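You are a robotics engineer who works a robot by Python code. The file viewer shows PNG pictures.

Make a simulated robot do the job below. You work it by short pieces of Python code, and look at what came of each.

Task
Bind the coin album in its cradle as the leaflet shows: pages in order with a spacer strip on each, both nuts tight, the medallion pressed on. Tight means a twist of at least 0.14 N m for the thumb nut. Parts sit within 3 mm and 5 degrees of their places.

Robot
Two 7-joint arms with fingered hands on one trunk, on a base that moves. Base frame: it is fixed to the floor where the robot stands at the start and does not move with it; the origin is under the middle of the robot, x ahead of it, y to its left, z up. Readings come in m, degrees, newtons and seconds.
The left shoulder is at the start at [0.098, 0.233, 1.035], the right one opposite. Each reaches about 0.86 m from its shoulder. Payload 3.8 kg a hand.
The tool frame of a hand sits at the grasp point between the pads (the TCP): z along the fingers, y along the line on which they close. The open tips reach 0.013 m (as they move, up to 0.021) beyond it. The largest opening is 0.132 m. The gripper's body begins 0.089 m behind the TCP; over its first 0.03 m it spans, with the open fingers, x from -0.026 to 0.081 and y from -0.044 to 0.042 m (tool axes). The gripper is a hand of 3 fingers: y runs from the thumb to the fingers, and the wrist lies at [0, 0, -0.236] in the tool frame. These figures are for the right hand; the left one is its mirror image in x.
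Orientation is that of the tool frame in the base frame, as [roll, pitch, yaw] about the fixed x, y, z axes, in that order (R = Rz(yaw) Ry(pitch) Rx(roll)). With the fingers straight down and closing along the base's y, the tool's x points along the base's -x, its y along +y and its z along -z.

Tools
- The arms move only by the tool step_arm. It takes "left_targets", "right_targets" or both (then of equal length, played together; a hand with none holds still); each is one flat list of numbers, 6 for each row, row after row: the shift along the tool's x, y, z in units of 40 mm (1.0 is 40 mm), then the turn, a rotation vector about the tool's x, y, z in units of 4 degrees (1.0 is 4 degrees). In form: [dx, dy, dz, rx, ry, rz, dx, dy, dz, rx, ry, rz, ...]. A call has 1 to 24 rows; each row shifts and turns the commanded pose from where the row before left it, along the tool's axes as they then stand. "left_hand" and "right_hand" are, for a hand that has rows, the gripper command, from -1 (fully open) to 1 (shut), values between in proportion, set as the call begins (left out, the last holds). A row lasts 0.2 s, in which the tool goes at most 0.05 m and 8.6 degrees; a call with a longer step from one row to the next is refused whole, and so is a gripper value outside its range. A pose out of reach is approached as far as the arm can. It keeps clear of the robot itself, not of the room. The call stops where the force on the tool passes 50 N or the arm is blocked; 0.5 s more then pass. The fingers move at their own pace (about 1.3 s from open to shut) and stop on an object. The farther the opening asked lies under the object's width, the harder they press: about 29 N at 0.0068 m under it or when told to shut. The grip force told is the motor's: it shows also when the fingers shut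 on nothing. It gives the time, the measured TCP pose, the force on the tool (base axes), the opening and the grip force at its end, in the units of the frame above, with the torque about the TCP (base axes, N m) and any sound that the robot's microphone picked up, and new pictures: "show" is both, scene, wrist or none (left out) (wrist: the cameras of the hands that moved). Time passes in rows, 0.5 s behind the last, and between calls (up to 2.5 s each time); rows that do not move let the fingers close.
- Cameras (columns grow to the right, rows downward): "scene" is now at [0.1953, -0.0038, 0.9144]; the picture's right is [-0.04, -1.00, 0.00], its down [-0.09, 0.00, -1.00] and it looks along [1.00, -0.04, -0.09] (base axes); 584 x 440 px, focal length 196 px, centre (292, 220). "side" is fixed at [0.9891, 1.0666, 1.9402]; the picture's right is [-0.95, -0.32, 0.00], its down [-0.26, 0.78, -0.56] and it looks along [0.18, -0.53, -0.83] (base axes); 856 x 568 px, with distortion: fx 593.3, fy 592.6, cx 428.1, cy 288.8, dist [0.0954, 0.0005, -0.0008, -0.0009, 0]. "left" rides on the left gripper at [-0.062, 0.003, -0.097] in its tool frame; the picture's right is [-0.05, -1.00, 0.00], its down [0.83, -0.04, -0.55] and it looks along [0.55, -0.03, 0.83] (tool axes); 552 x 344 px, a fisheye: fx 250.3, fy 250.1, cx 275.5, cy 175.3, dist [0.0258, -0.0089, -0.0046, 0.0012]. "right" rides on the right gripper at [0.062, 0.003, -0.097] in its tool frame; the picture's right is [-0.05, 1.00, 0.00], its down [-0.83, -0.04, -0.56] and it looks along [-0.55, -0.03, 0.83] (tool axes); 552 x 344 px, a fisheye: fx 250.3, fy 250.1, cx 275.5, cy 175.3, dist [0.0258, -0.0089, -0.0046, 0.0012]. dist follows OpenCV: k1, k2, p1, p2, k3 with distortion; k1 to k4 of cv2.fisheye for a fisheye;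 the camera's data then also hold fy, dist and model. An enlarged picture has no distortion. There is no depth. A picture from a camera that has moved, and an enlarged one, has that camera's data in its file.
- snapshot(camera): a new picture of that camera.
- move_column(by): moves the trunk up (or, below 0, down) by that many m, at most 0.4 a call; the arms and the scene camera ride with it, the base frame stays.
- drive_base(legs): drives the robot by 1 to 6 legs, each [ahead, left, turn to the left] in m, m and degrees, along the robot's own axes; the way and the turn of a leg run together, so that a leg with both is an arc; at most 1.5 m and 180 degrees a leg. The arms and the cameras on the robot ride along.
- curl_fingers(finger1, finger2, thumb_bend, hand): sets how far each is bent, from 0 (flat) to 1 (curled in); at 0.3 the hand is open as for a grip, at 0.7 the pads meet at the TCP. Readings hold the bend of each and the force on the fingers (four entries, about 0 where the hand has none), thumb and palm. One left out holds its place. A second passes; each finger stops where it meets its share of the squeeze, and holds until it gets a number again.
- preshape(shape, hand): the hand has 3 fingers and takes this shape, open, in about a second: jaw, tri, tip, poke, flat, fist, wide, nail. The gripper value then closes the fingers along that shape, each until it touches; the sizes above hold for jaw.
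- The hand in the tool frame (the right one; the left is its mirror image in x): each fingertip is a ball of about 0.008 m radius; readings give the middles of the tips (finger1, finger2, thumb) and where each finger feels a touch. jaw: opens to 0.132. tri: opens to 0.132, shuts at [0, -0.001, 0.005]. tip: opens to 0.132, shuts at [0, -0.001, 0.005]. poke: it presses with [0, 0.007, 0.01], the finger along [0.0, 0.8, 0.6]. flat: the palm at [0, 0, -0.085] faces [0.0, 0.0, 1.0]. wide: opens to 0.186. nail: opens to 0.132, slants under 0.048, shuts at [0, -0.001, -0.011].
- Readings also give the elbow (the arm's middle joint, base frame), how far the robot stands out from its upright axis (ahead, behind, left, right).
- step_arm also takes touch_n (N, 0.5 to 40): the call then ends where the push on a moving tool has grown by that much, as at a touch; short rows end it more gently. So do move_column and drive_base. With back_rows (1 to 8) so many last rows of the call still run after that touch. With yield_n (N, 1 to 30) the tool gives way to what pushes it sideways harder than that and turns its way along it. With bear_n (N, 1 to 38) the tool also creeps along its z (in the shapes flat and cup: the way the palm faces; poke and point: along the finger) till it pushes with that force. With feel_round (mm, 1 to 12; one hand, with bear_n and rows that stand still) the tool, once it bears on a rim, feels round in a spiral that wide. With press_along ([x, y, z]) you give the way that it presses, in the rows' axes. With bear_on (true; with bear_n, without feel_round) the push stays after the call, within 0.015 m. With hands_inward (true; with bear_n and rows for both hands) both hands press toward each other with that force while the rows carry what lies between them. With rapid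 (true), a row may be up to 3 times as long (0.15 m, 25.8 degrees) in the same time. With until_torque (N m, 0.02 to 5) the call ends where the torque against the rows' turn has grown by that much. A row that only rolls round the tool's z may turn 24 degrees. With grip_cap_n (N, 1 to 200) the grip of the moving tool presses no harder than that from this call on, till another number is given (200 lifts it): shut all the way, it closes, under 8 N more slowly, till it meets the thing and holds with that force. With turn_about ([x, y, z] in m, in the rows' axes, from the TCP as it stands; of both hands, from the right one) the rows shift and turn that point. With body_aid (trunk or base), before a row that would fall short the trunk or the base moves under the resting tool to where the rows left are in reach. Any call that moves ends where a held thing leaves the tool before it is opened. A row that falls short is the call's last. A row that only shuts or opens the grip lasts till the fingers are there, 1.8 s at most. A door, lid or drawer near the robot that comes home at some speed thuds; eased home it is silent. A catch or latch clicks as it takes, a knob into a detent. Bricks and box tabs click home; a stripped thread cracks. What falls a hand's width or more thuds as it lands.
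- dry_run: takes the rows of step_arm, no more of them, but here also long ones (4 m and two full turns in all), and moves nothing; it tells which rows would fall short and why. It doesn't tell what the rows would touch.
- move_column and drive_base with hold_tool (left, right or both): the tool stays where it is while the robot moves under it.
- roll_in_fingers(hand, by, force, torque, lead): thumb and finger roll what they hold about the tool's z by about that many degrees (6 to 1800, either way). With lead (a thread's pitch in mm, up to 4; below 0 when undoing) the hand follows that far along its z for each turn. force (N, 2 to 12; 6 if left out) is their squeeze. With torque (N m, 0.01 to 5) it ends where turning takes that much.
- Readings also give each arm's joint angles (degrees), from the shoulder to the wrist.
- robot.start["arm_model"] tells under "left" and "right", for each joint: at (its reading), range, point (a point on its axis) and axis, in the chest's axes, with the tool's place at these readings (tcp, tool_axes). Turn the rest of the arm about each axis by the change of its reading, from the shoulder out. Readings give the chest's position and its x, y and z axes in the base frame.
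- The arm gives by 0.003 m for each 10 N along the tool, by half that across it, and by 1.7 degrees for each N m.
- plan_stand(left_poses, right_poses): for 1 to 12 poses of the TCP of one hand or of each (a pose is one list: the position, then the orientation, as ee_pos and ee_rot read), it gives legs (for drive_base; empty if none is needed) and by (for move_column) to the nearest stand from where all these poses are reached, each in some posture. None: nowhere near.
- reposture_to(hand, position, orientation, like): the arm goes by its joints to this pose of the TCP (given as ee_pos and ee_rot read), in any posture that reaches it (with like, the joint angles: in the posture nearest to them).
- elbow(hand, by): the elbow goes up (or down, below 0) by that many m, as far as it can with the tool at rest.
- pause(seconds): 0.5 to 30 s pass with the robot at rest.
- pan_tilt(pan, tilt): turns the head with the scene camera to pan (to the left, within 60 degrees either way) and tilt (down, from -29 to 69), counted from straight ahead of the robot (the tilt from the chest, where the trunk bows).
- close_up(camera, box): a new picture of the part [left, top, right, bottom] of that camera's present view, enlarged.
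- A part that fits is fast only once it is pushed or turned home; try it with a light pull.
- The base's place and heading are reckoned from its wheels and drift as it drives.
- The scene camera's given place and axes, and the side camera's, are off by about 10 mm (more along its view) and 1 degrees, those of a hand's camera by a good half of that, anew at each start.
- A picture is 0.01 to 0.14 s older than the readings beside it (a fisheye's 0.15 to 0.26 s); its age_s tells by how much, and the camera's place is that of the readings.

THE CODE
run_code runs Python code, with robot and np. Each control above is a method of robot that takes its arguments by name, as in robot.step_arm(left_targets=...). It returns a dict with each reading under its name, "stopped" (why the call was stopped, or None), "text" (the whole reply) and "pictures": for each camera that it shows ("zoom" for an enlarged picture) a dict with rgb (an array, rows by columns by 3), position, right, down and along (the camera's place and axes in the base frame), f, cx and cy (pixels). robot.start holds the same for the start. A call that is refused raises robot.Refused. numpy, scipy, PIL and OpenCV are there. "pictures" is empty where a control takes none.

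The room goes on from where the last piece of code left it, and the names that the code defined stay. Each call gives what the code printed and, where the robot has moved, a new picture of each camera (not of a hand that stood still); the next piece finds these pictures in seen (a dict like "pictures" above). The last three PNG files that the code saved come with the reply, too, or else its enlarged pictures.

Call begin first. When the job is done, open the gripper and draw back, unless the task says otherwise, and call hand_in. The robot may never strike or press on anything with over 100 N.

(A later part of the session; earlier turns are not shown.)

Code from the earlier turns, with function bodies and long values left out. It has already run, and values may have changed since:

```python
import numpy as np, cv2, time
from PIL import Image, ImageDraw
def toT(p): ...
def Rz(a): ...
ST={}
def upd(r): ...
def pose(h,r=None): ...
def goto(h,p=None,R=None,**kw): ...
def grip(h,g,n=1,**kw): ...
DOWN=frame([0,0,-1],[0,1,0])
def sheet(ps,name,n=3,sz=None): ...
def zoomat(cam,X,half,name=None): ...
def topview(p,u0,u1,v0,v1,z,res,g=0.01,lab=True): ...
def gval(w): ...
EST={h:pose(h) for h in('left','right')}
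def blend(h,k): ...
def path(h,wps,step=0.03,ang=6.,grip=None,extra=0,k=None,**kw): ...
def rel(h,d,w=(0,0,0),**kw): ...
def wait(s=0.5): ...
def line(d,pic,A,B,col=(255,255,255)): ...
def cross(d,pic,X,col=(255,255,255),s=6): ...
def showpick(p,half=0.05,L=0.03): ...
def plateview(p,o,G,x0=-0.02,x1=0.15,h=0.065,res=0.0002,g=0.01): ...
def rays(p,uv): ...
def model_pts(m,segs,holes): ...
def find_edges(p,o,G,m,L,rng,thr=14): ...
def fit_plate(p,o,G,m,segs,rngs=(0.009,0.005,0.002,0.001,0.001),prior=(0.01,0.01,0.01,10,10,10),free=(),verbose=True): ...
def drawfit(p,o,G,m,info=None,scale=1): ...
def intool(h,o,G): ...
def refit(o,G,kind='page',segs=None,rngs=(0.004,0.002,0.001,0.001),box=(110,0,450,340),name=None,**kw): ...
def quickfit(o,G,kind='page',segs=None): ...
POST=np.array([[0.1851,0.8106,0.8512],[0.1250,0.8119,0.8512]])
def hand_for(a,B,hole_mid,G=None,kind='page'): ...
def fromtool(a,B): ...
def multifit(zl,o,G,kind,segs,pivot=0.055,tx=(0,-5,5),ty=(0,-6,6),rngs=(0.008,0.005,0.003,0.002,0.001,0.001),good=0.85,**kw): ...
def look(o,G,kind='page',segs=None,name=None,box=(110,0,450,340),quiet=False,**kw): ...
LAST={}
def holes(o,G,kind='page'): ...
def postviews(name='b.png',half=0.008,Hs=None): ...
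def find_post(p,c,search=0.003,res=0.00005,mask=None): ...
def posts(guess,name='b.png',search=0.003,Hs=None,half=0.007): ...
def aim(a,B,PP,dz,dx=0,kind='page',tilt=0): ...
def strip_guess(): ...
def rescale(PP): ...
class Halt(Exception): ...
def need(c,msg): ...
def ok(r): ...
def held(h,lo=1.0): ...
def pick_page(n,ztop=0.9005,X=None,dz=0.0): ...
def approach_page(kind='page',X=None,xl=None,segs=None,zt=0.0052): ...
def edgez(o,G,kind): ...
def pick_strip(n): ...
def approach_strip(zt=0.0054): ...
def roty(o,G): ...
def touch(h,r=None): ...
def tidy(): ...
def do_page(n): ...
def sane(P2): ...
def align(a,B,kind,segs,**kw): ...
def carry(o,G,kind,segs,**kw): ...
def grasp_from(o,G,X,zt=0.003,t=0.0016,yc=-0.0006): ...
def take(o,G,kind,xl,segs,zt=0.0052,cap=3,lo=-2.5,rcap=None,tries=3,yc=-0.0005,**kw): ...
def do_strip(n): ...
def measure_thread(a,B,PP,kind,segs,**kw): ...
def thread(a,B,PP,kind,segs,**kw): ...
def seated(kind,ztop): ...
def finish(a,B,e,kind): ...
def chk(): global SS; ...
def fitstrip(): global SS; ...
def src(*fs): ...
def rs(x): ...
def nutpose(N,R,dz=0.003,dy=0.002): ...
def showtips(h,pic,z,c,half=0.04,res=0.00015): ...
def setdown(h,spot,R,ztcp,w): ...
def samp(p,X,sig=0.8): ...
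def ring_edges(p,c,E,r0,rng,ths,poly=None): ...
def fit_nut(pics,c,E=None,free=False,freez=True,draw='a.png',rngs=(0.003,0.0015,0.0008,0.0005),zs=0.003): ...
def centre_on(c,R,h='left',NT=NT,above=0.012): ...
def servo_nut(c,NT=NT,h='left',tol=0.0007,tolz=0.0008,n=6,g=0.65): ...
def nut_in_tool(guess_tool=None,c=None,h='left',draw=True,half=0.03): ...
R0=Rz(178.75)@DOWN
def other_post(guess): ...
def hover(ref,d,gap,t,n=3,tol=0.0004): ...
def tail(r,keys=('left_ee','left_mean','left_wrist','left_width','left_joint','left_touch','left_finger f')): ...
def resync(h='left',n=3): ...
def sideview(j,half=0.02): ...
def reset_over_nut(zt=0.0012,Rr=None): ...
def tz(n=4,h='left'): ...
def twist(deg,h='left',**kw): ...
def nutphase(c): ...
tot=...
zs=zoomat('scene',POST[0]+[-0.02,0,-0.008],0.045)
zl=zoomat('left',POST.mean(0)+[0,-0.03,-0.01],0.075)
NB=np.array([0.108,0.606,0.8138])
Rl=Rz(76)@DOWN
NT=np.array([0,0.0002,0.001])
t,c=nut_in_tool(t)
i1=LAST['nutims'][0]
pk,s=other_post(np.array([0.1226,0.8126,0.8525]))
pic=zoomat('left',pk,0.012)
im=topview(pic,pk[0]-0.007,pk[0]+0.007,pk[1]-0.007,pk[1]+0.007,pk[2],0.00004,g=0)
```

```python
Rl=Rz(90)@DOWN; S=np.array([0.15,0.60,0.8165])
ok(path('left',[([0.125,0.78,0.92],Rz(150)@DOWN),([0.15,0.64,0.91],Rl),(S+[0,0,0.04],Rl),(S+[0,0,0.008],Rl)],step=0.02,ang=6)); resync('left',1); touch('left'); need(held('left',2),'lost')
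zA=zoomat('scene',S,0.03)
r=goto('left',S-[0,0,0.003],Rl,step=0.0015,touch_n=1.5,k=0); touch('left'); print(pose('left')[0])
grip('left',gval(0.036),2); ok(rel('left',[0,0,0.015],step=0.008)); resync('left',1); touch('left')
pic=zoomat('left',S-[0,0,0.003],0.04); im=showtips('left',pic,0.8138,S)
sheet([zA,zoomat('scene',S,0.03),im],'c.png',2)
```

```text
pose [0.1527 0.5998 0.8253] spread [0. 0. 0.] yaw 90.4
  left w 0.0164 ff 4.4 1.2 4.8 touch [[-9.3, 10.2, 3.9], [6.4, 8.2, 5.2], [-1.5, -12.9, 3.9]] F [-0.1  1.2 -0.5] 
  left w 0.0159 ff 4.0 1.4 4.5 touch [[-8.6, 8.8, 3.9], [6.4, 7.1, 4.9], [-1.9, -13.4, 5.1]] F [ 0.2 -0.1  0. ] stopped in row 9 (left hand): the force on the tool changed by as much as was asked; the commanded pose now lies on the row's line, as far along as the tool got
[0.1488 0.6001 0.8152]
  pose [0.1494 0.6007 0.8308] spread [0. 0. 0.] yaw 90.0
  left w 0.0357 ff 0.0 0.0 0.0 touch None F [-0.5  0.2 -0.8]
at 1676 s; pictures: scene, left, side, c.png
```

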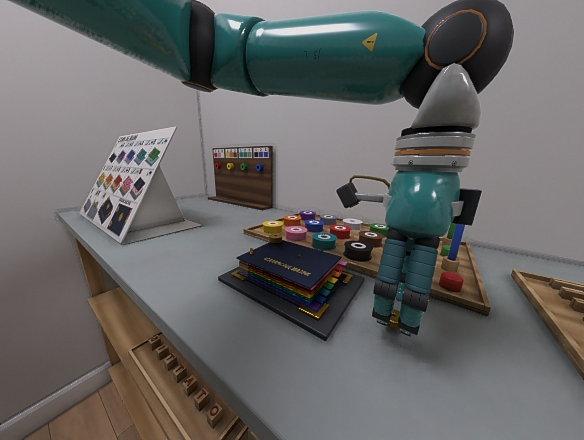

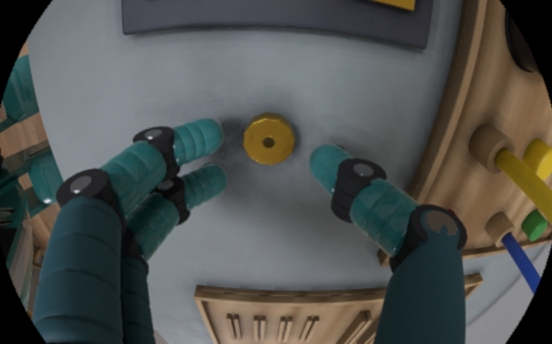

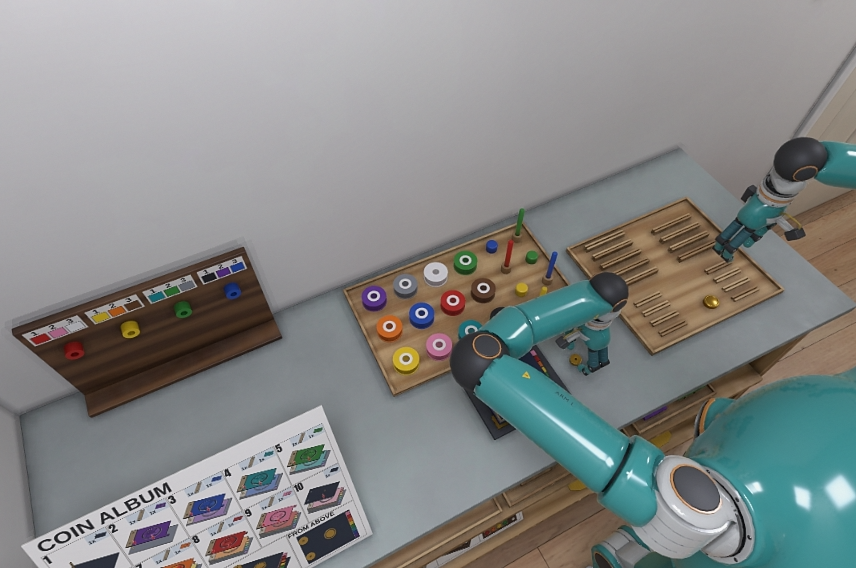

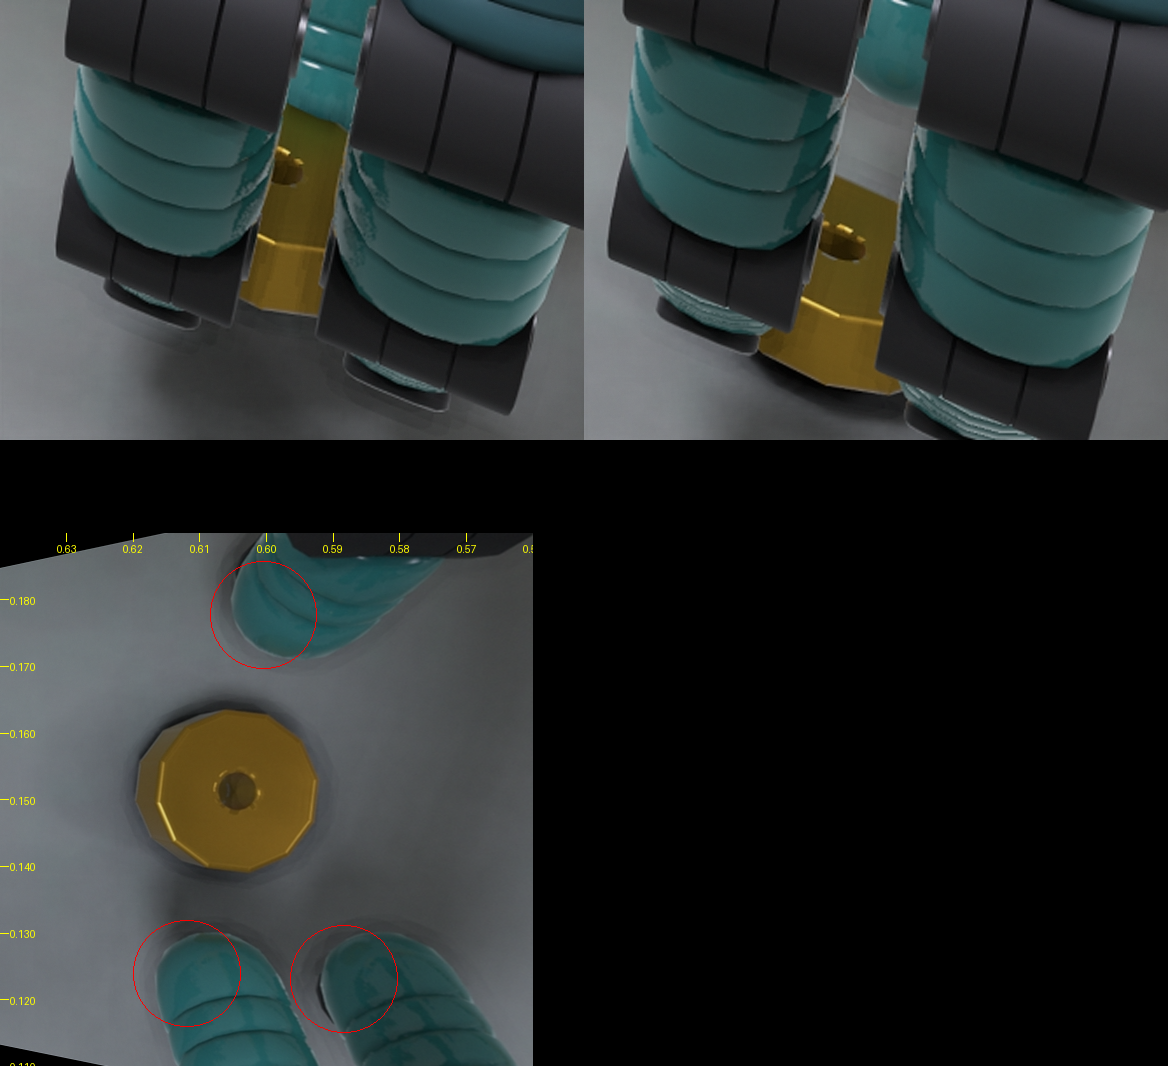

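```python
def nut_xy(c,h='left',half=0.03):
    P,R=EST[h]; pic=zoomat(h,c,half); c=fit_nut([pic],c,E=np.eye(3),draw=True,freez=False); t=R.T@(c-P); print('  nut in tool',np.round(t*1000,2)); return t,c
def servo_xy(c,NT,h='left',tol=0.0006,n=4,g=0.7):
    for i in range(n+1):
        t,c=nut_xy(c,h); need(LAST['nutn']>60,'nut fit'); e=EST[h][1]@(t-NT); e[2]=0
        if np.linalg.norm(e)<tol or i==n: break
        need(np.linalg.norm(e)<0.006,'too far'); ok(goto(h,EST[h][0]+g*e,None,step=0.004,k=0)); wait(0.5); need(np.linalg.norm(ST['r'][h+'_mean force'])<3,'contact')
    return t,c
t,c=nut_xy(np.array([0.1515,0.6043,0.8138])); ph=LAST['phase']
yaw=90+((ph+15)%30-15); Rl=Rz(yaw)@DOWN; print(yaw); NT=np.array([0,0.0,0.0012])
ok(goto('left',c-Rl@NT+[0,0,0.012],Rl,step=0.01,k=0)); wait(0.5); t,c=nut_xy(c)
ok(goto('left',c-Rl@NT,Rl,step=0.003,k=0,touch_n=2.5)); wait(0.5)
t,c=servo_xy(c,NT); touch('left'); print(pose('left')[0]); i0=LAST['nutims'][0]
grip('left',1,2,grip_cap_n=7); touch('left'); need(held('left',3),'no grip')
ok(rel('left',[0,0,0.03],step=0.008)); wait(0.5); t,c=nut_in_tool(t); touch('left')
sheet([i0,LAST['nutims'][0]],'c.png',2)
```

```text
nut fit 94 / 141 [0.1514 0.6045 0.8138] phase 23.6 [12.   2.9]
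  nut in tool [-3.78 -2.03 17.  ]
83.59352771240346
  nut fit 92 / 130 [0.1514 0.6051 0.8138] phase 23.3 [12.   2.9]
  nut in tool [-0.63  0.07 13.2 ]
  nut fit 92 / 127 [0.1517 0.606  0.8138] phase 23.9 [12.   2.9]
  nut in tool [-0.88 -0.16  1.2 ]
  nut fit 93 / 129 [0.1516 0.6052 0.8138] phase 24.2 [12.   2.9]
  nut in tool [ 0.5  -0.12  1.2 ]
  left w 0.0357 ff 0.0 0.0 0.0 touch None F [-0.4 -0.5 -0.4] 
[0.1516 0.6054 0.8153]
  left w 0.0183 ff 0.6 0.4 0.9 touch [[-6.0, 8.1, 5.3], None, [1.9, -12.2, 4.8]] F [-0.3  1.   0.1] 
Traceback (most recent call last):
  File "code132", line 14, in <module>
    grip('left',1,2,grip_cap_n=7); touch('left'); need(held('left',3),'no grip')
                                                  ~~~~^^^^^^^^^^^^^^^^^^^^^^^^^^
  File "code60", line 4, in need
    if not c: raise Halt(msg)
              ^^^^^^^^^^^^^^^
Halt: no grip
at 1681 s; pictures: scene, left, side, 2535_zoom.png, 2539_zoom.png, 2543_zoom.png
```

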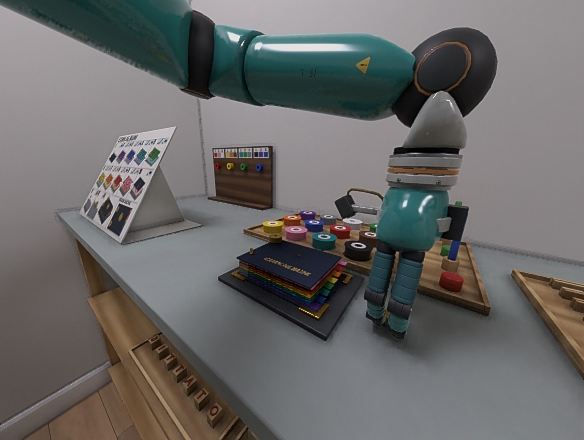

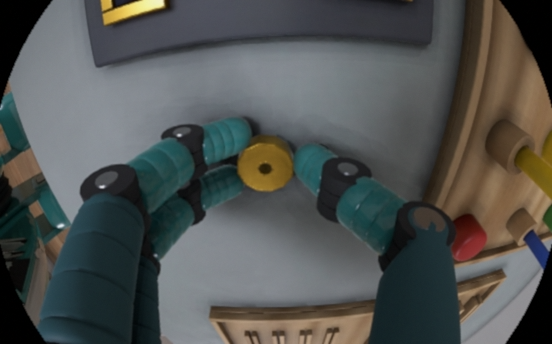

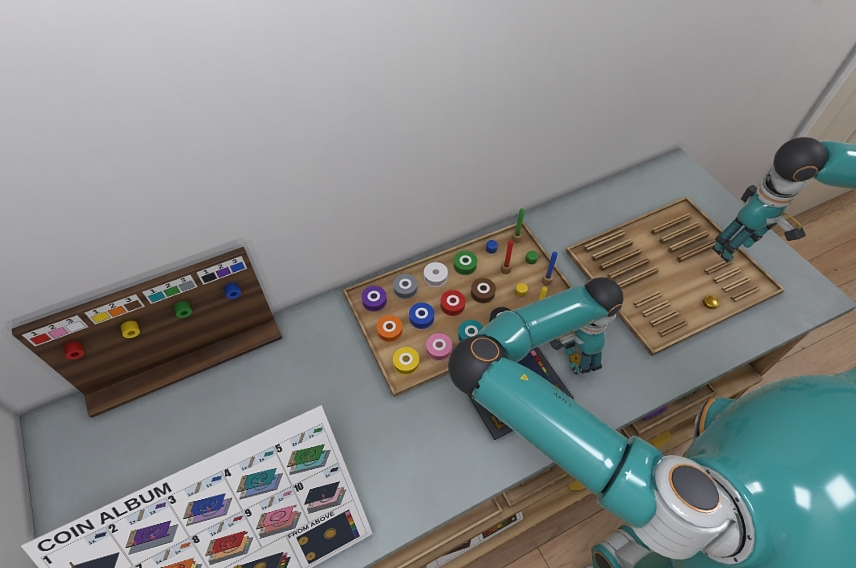

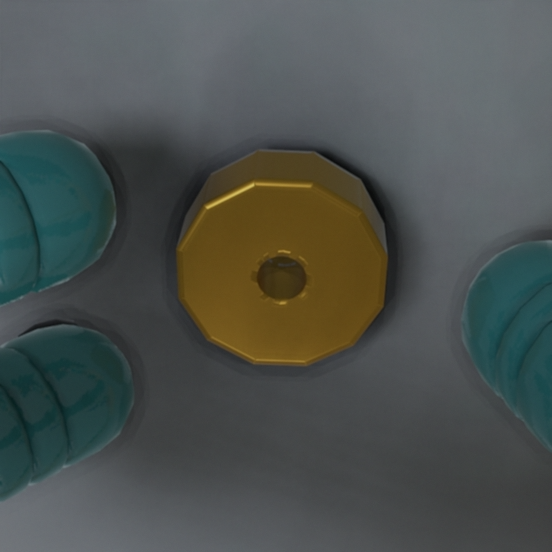

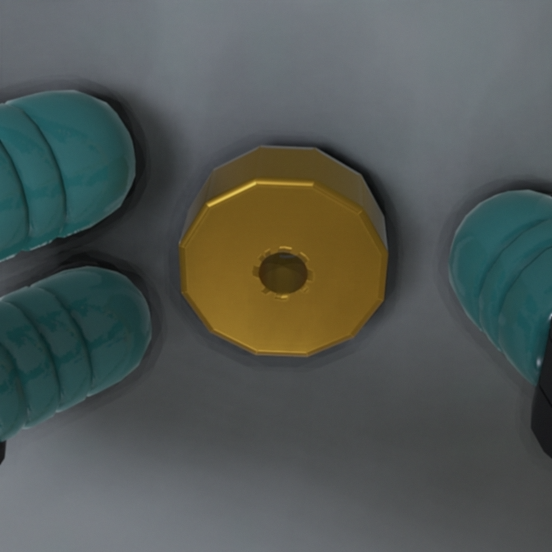

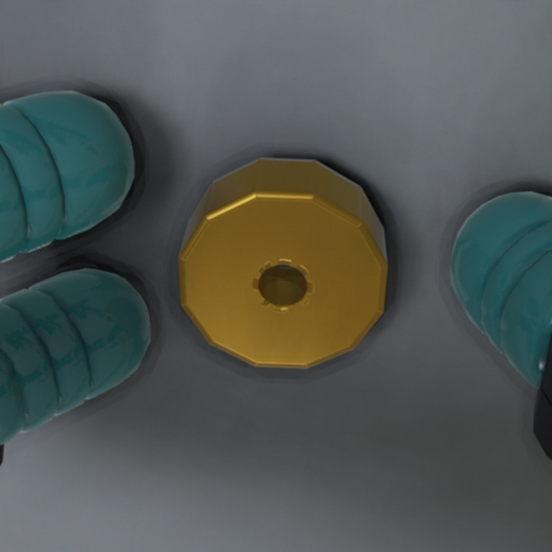

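```python
wait(1.5); touch('left'); need(held('left',3),'no grip')
ok(rel('left',[0,0,0.03],step=0.008)); wait(0.5); t,c=nut_in_tool(t); touch('left')
ok(path('left',[([0.14,0.63,0.91],Rl),([0.12,0.72,0.92],Rz(130)@DOWN),(POST[1]+[-0.002,0,0.056],R0)],step=0.02,ang=6)); resync('left',1); touch('left')
t,c=nut_in_tool(t); i1=LAST['nutims'][0]
pk,s=other_post(np.array([0.1226,0.8126,0.8525])); print(pk,s,ST['r']['left_joint angles'])
pic=zoomat('left',pk,0.012); im=topview(pic,pk[0]-0.007,pk[0]+0.007,pk[1]-0.007,pk[1]+0.007,pk[2],0.00004,g=0); ImageDraw.Draw(im).ellipse([175-37,175-37,175+37,175+37],outline=(255,0,0))
tf,cf=nut_in_tool(c=np.array([0.1825,0.8112,0.8571]),half=0.025)
sheet([i1,im,LAST['nutims'][0],zoomat('scene',POST[1]+[0,0,0.025],0.04)],'c.png',2)
```

```text
left w 0.0156 ff 2.3 3.5 4.9 touch [[-6.0, 8.2, 5.2], [9.6, 11.8, 4.7], [2.0, -11.1, 3.5]] F [-0.2 -0.4 -0.3] 
  nut fit 94 / 128 [0.1511 0.5988 0.837 ] phase 25.0 [12.   2.9]
  nut in tool [ 6.93 -0.41  8.17]
  left w 0.015 ff 2.3 4.1 5.4 touch [[-5.7, 9.1, 4.9], [9.6, 11.0, 4.8], [1.9, -11.6, 4.5]] F [ 0.5  0.4 -0.3] 
  pose [0.1229 0.8119 0.9072] spread [0. 0. 0.] yaw 178.8
  left w 0.015 ff 1.9 4.8 5.7 touch [[-5.2, 8.3, 5.0], [9.9, 11.0, 5.4], [2.0, -11.1, 4.1]] F [-0.1  0.4 -0.7] 
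  nut fit 111 / 127 [0.1266 0.8126 0.9042] phase 25.0 [12.   2.9]
  nut in tool [ 3.66 -0.76  2.96]
[0.123  0.8122 0.8525] 298.896324560382 [106.7, 94.8, -80.9, 130.3, -80.4, 79.8, 147.7]
  nut fit 113 / 139 [0.1827 0.8107 0.8565] phase 13.5 [12.   2.9]
  nut in tool [59.69 -0.04 50.83]
at 1690 s; pictures: scene, left, side, c.png
```

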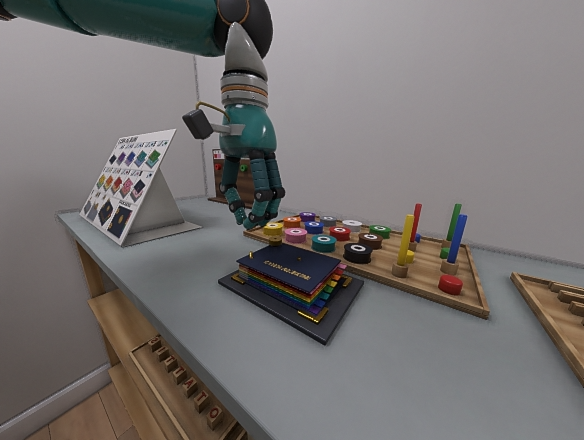

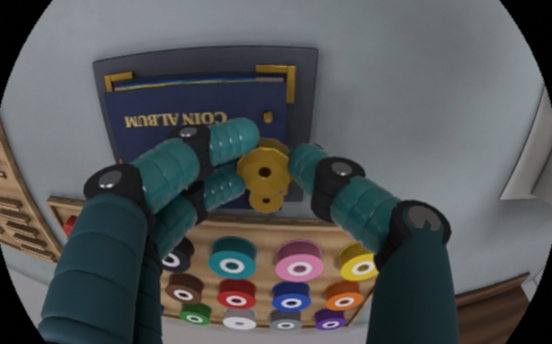

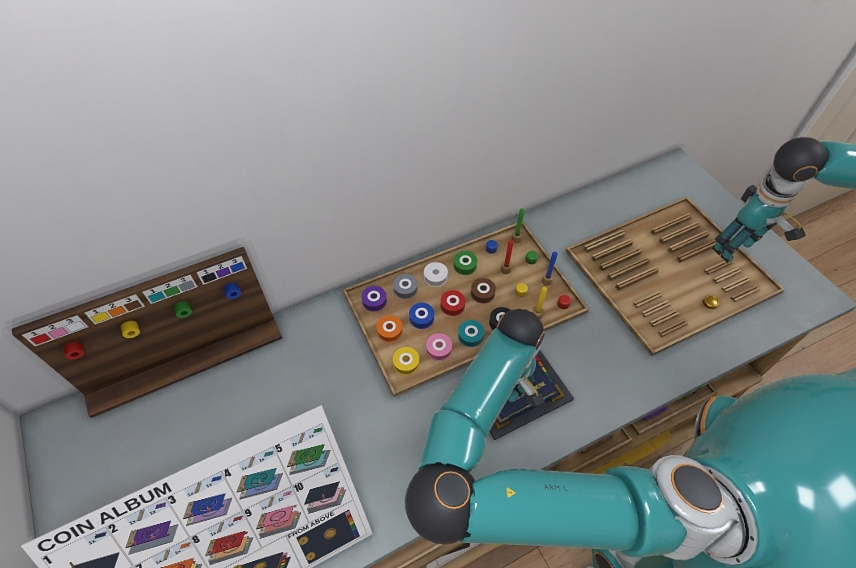

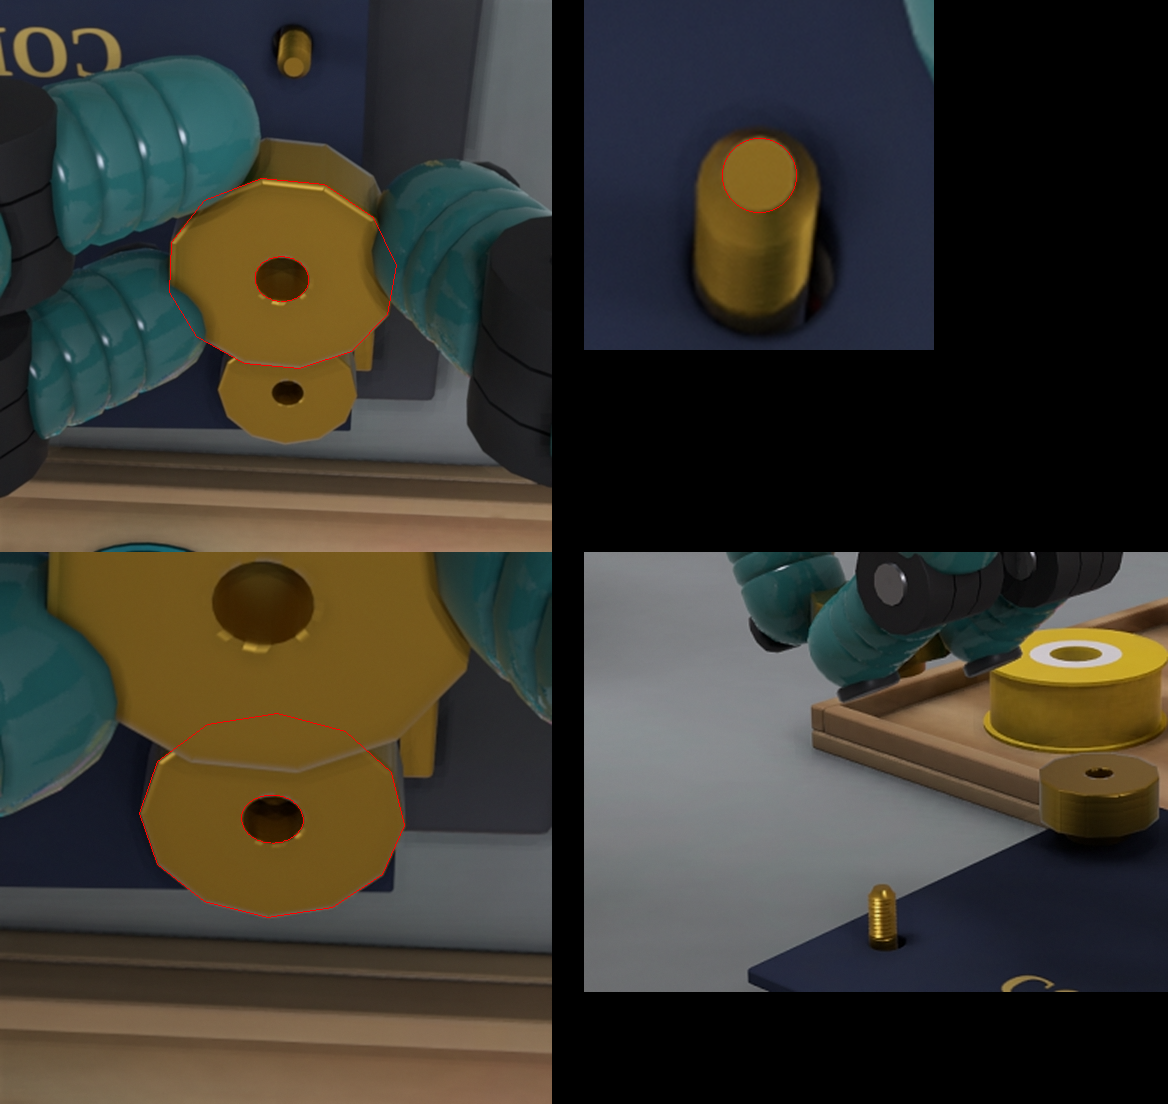

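```python
t2,c=nut_in_tool(t); t=(t+t2)/2
P,R=EST['left']; ok(goto('left',pk+[0,0,0.015+0.002]-R@t,None,step=0.008,k=0,touch_n=2)); wait(0.5)
t2,c=nut_in_tool(t); print('nut - post',np.round((c-pk)*1000,2),'pose-EST',np.round((pose('left')[0]-EST['left'][0])*1000,1))
z0=zoomat('scene',POST[1]+[0,0,0.006],0.022); sheet([LAST['nutims'][0],z0],'c.png',2)
```

```text
nut fit 111 / 128 [0.1266 0.8126 0.9043] phase 24.9 [12.   2.9]
  nut in tool [ 3.66 -0.75  2.94]
  nut fit 112 / 130 [0.123  0.8122 0.8695] phase 25.5 [12.   2.9]
  nut in tool [ 3.69 -0.76  2.95]
nut - post [ 0.03  0.01 17.  ] pose-EST [ 0.6 -0.8 -1.2]
at 1692 s; pictures: scene, left, side, c.png
```

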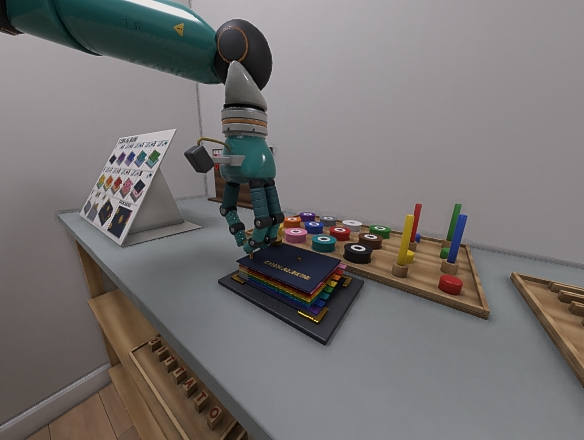

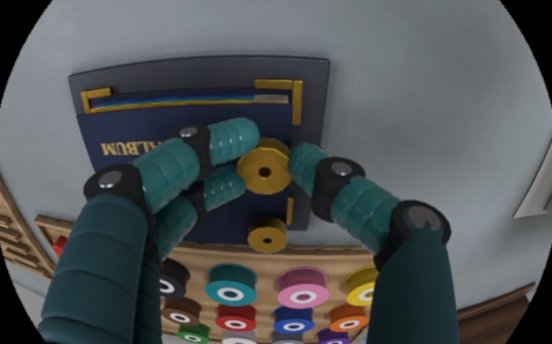

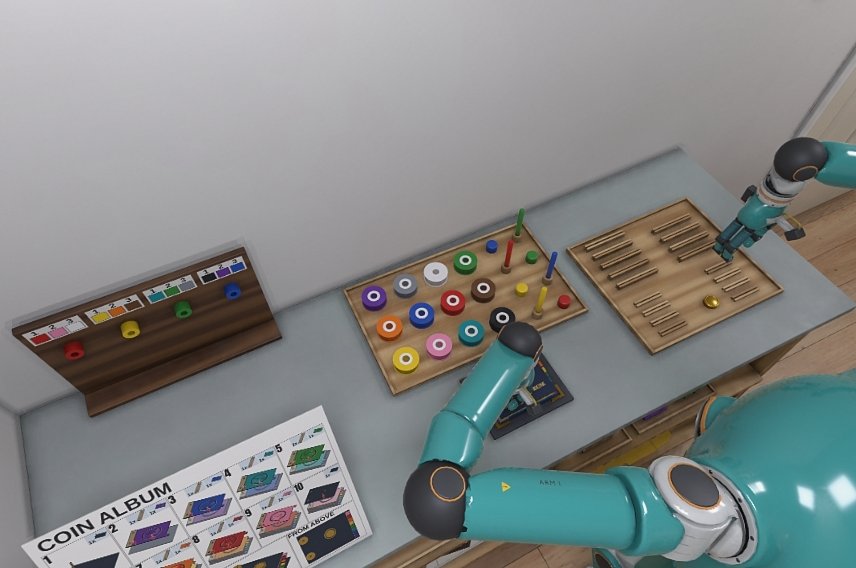

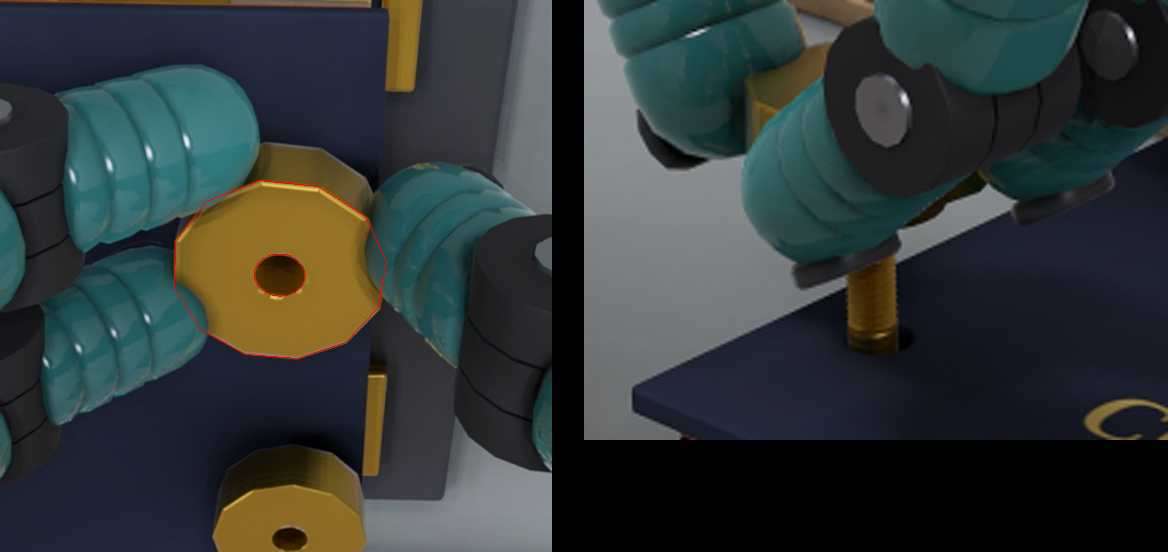

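```python
tf,cf2=nut_in_tool(c=cf,half=0.025); print('drift',np.round((cf2-cf)*1000,2))
P0=EST['left'][0].copy(); d=(cf2-cf)*[0.5,0.5,0]
if np.linalg.norm(d)>0.001: d*=0
r=path('left',[(P0+d+[0,0,-0.001],None),(P0+d+[0,0,-0.0105],None)],step=0.001,touch_n=1.5,k=0); touch('left'); r=wait(1); print(r['left_mean force'],'moved',np.round((pose('left')[0]-P0)*1000,1)); touch('left')
t2,c=nut_in_tool(t); print('nut - post',np.round((c-pk)*1000,2))
z0=zoomat('scene',POST[1]+[0,0,0.002],0.022); sheet([LAST['nutims'][0],z0],'c.png',2)
```

```text
nut fit 143 / 144 [0.1816 0.8124 0.8577] phase 13.3 [12.   2.9]
  nut in tool [62.26 -2.14 14.84]
drift [-1.08  1.67  1.24]
  left w 0.0129 ff 0.7 4.2 4.6 touch [[-6.4, 6.5, 4.6], [9.9, 10.8, 4.8], [2.7, -10.9, 3.9]] F [-0.1  0.1 -1.2] stopped in row 12 (left hand): the force on the tool changed by as much as was asked; the commanded pose now lies on the row's line, as far along as the tool got
[0.42, -0.39, -1.38] moved [  0.7   0.5 -10. ]
  left w 0.0129 ff 0.6 4.2 4.4 touch [[-6.1, 5.4, 3.7], [9.3, 10.8, 5.0], [2.3, -10.9, 4.4]] F [ 0.1  0.5 -0.9] 
  nut fit 115 / 127 [0.1234 0.8128 0.8601] phase 26.7 [12.   2.9]
  nut in tool [ 3.49 -0.81  2.21]
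nut - post [0.49 0.57 7.6 ]
at 1696 s; pictures: scene, left, side, c.png
```

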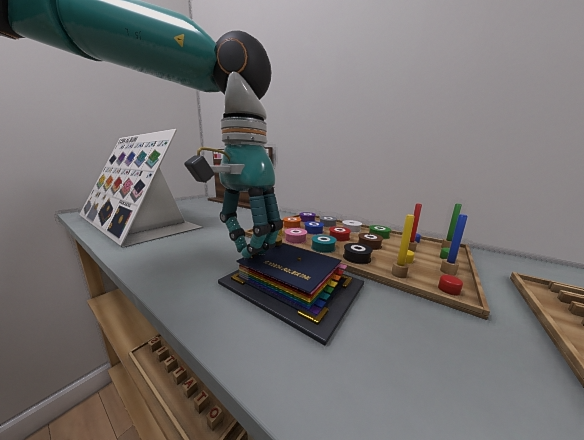

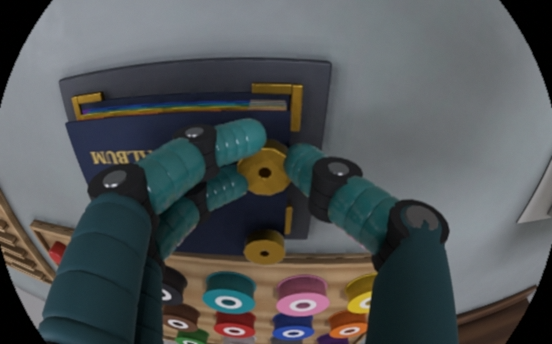

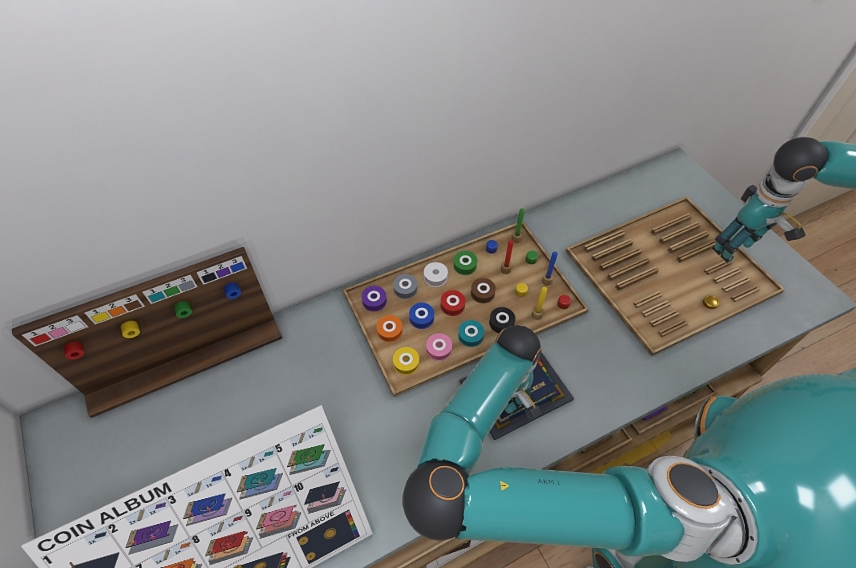

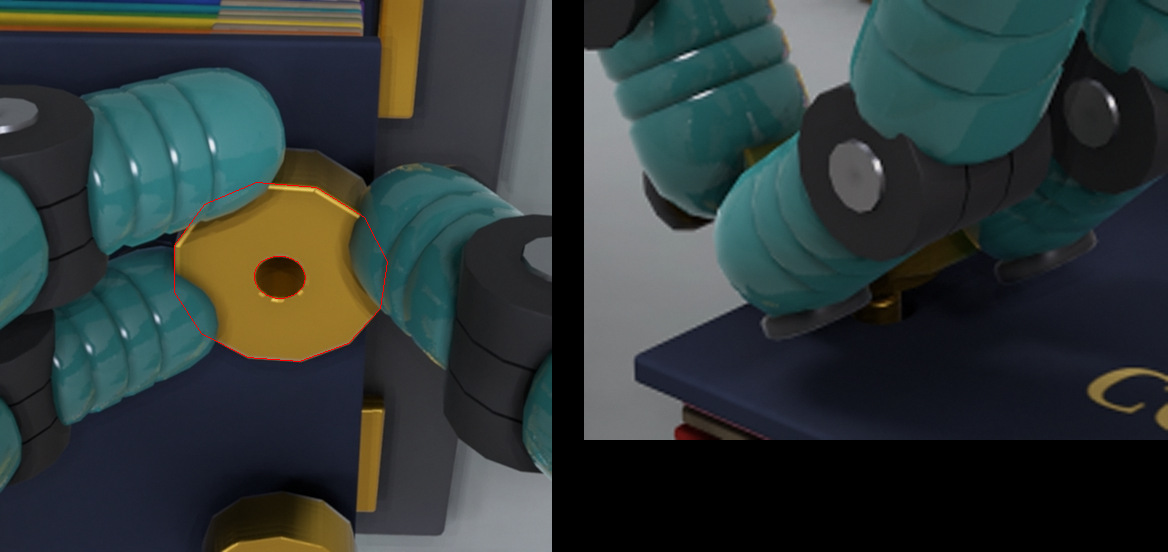

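```python
grip('left',gval(0.032),2); wait(0.5); resync('left',1)
t,c=nut_in_tool(c=c); need(LAST['nutn']>100,'fit'); need(0.857<c[2]<0.8615,'height')
NT=np.array([-0.0002,-0.0003,0.0010]); P,R=EST['left']
ok(goto('left',c-R@NT,None,step=0.003,k=0,touch_n=2)); wait(0.5)
t,c=nut_in_tool(c=c); need(0.857<c[2]<0.8615,'height'); t,c=servo_xy(c,NT,tol=0.0005)
zA=sideview(1); i0=LAST['nutims'][0]; print(EST['left'][0])
r=upd(robot.roll_in_fingers(hand='left',by=720,force=7,torque=0.15,lead=0.7)); tail(r); resync('left',1); print('elbow',toT(np.array(ST['r']['left_elbow'])))
sheet([zA,sideview(1),i0,zoomat('left',c,0.03)],'c.png',2)
```

```text
pose [0.1198 0.812  0.8627] spread [0. 0. 0.] yaw 178.7
  nut fit 143 / 143 [0.1233 0.8129 0.8604] phase 27.1 [12.   2.9]
  nut in tool [ 3.45 -0.9   2.31]
  nut fit 142 / 143 [0.1233 0.8125 0.86  ] phase 27.2 [12.   2.9]
  nut in tool [-0.13  0.02  1.37]
  nut fit 141 / 143 [0.1233 0.8126 0.86  ] phase 26.2 [12.   2.9]
  nut in tool [-0.1  -0.01  1.37]
[0.1234 0.8126 0.8614]
left_ee_pos: [0.9867, 0.5709, 0.858]
left_ee_rot: [179.9, 0.0, 133.4]
left_mean force: [0.08, 0.22, 0.13]
left_wrist_torque: [-0.01, 0.0, -0.02]
left_width: 0.0261
left_finger forces: [0.0, 0.0, 0.0, 0.1, 0.0, 0.0]
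left_joint angles: [63.7, 83.7, -37.2, 129.2, -91.9, 92.1, -30.7]
fingers rolled: 720.0
strokes: 7
stopped: None
  pose [0.1243 0.8115 0.858 ] spread [0. 0. 0.] yaw -1.6
elbow [-0.0454  1.0534  1.0847]
at 1750 s; pictures: scene, left, side, c.png
```

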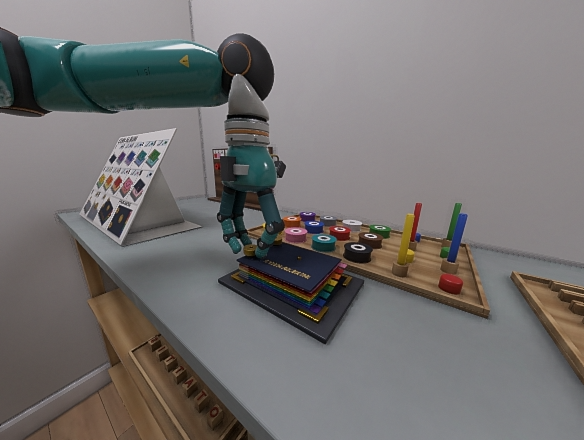

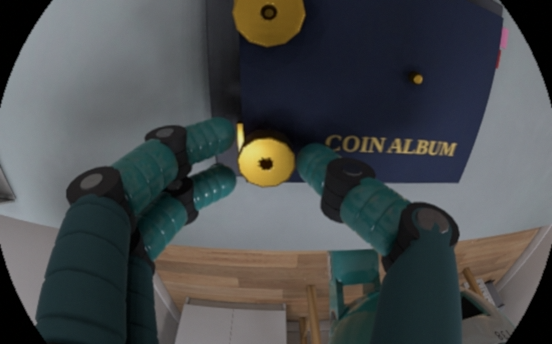

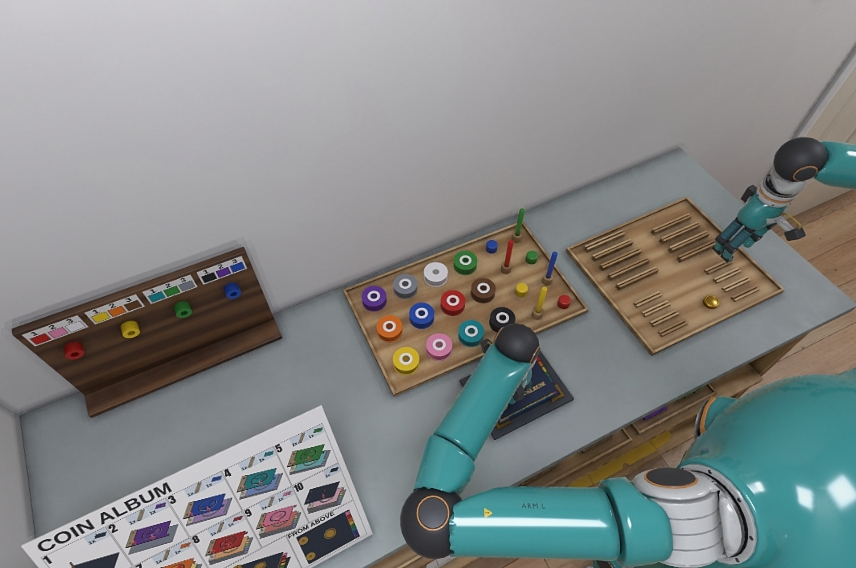

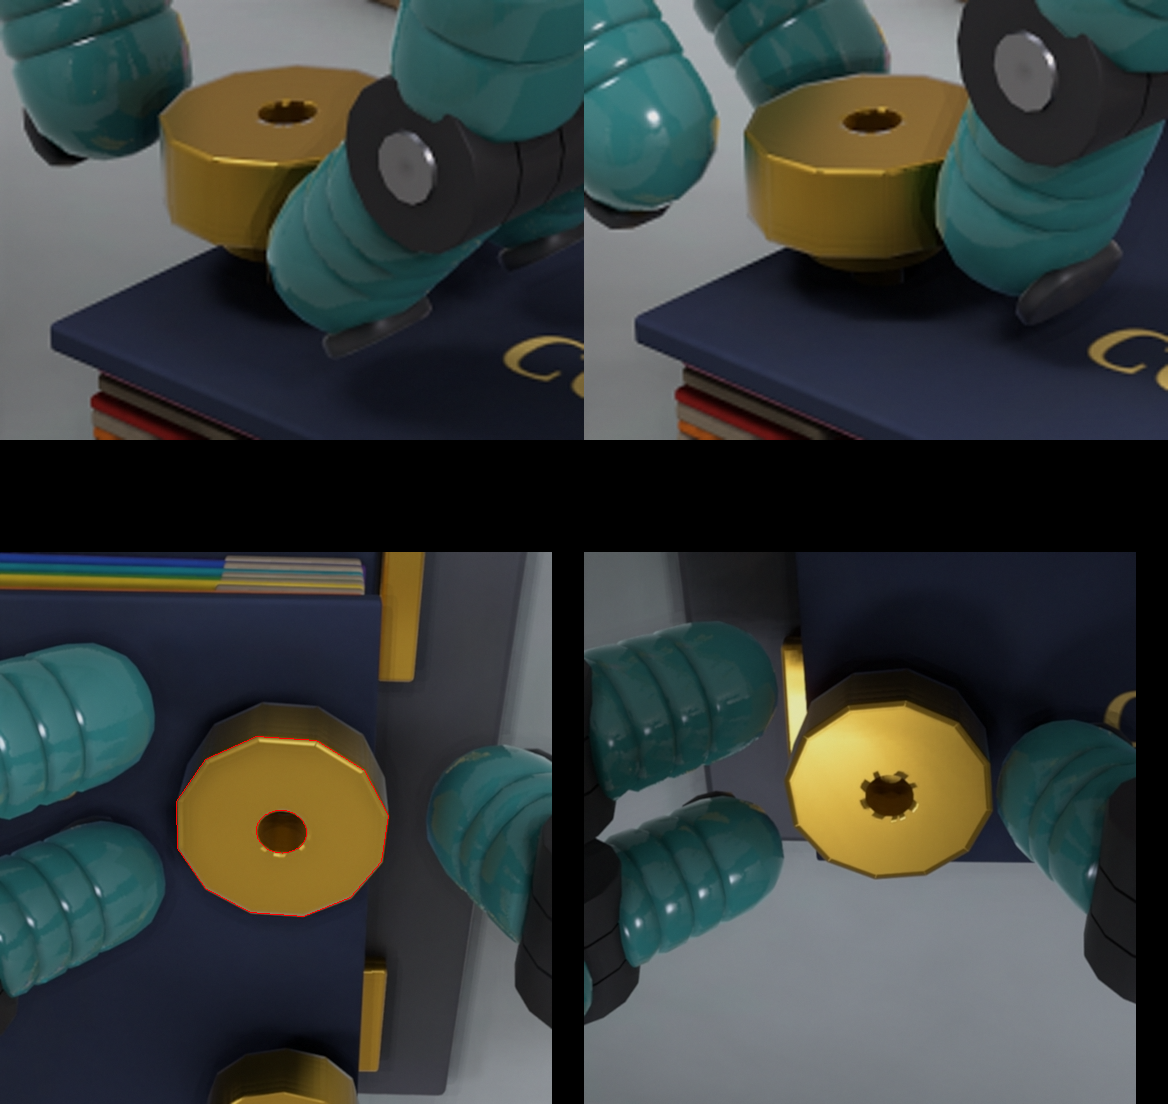

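```python
def recentre(c,zt=0.0014,zr=(0.855,0.861),elbow=True):
    grip('left',gval(0.032),2)
    if elbow and ST['r']['left_elbow'][2]<1.13: upd(robot.elbow(hand='left',by=float(1.19-ST['r']['left_elbow'][2]))); resync('left',1)
    y=np.degrees(np.arctan2(*(EST['left'][1]@DOWN.T)[[1,0],0])); d=(178.75-y+20)%360-20
    ok(path('left',[(EST['left'][0]+[0,0,0.001],Rz(y+d/2)@DOWN),(EST['left'][0],R0)],ang=8,k=0)); resync('left',1)
    t,c=nut_in_tool(c=c); need(LAST['nutn']>100 and zr[0]<c[2]<zr[1],'fit')
    NT=np.array([-0.0002,-0.0003,zt]); ok(goto('left',c-R0@NT,None,step=0.003,k=0)); wait(0.5)
    t,c=nut_in_tool(c=c); need(LAST['nutn']>100 and zr[0]<c[2]<zr[1],'fit')
    if abs(t[2]-zt)>0.0005: ok(rel('left',[0,0,-0.7*(t[2]-zt)],k=0)); wait(0.5); t,c=nut_in_tool(c=c); need(zr[0]<c[2]<zr[1],'fit')
    return servo_xy(c,NT,tol=0.0006,n=3)
def stroke(deg,tq=0.08,per=10,cap=9):
    grip('left',1,2,grip_cap_n=cap); wait(0.5); touch('left'); need(held('left',2.5),'no grip')
    n=int(deg/per); rows=[0,0,0.0008*per/360/0.04,0,0,per/4]*n
    r=upd(robot.step_arm(left_targets=rows,until_torque=tq)); touch('left'); print('  torque',r['left_wrist_torque'],[l for l in r['text'].split('\n') if 'sound' in l]); resync('left',1)
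    return r
t,c=recentre(np.array([0.1233,0.8126,0.8586])); zA=sideview(1)
r=stroke(220); tz(2)
sheet([zA,sideview(1)],'c.png',2); print('elbow',toT(np.array(ST['r']['left_elbow'])),ST['r']['left_joint angles'])
```

```text
pose [0.1244 0.8115 0.858 ] spread [0. 0. 0.] yaw -1.6
  pose [0.1235 0.8128 0.859 ] spread [0. 0. 0.] yaw 178.5
  nut fit 143 / 143 [0.1222 0.8133 0.8568] phase 6.8 [12.   2.9]
  nut in tool [-1.34 -0.49  2.15]
  nut fit 143 / 143 [0.1226 0.8135 0.8572] phase 6.9 [12.   2.9]
  nut in tool [ 0.15 -0.45  1.07]
  nut fit 143 / 144 [0.1226 0.8135 0.8572] phase 5.7 [12.   2.9]
  nut in tool [ 0.19 -0.46  1.06]
  left w 0.0148 ff 2.7 2.6 6.0 touch [[-7.1, 8.8, 5.2], [7.3, 11.6, 5.0], [0.1, -10.2, 3.8]] F [-0.1  1.1 -0.2] 
  left w 0.014 ff 5.7 4.1 8.9 touch [[-7.8, 9.4, 4.6], [7.2, 12.3, 4.7], [-0.3, -10.0, 4.3]] F [ 2.  -3.4 -1.4] 
  torque [-0.03, 0.0, 0.04] []
  pose [0.1239 0.8111 0.858 ] spread [0. 0. 0.] yaw -41.3
  torque z [0.05 0.04] mean [-0.02  -0.005  0.045] F [-0.7 -3.8 -1.8]
elbow [-0.0393  1.0428  1.1861] [109.9, 92.5, -94.2, 130.5, -86.8, 71.2, -70.8]
at 1768 s; pictures: scene, left, side, c.png
```

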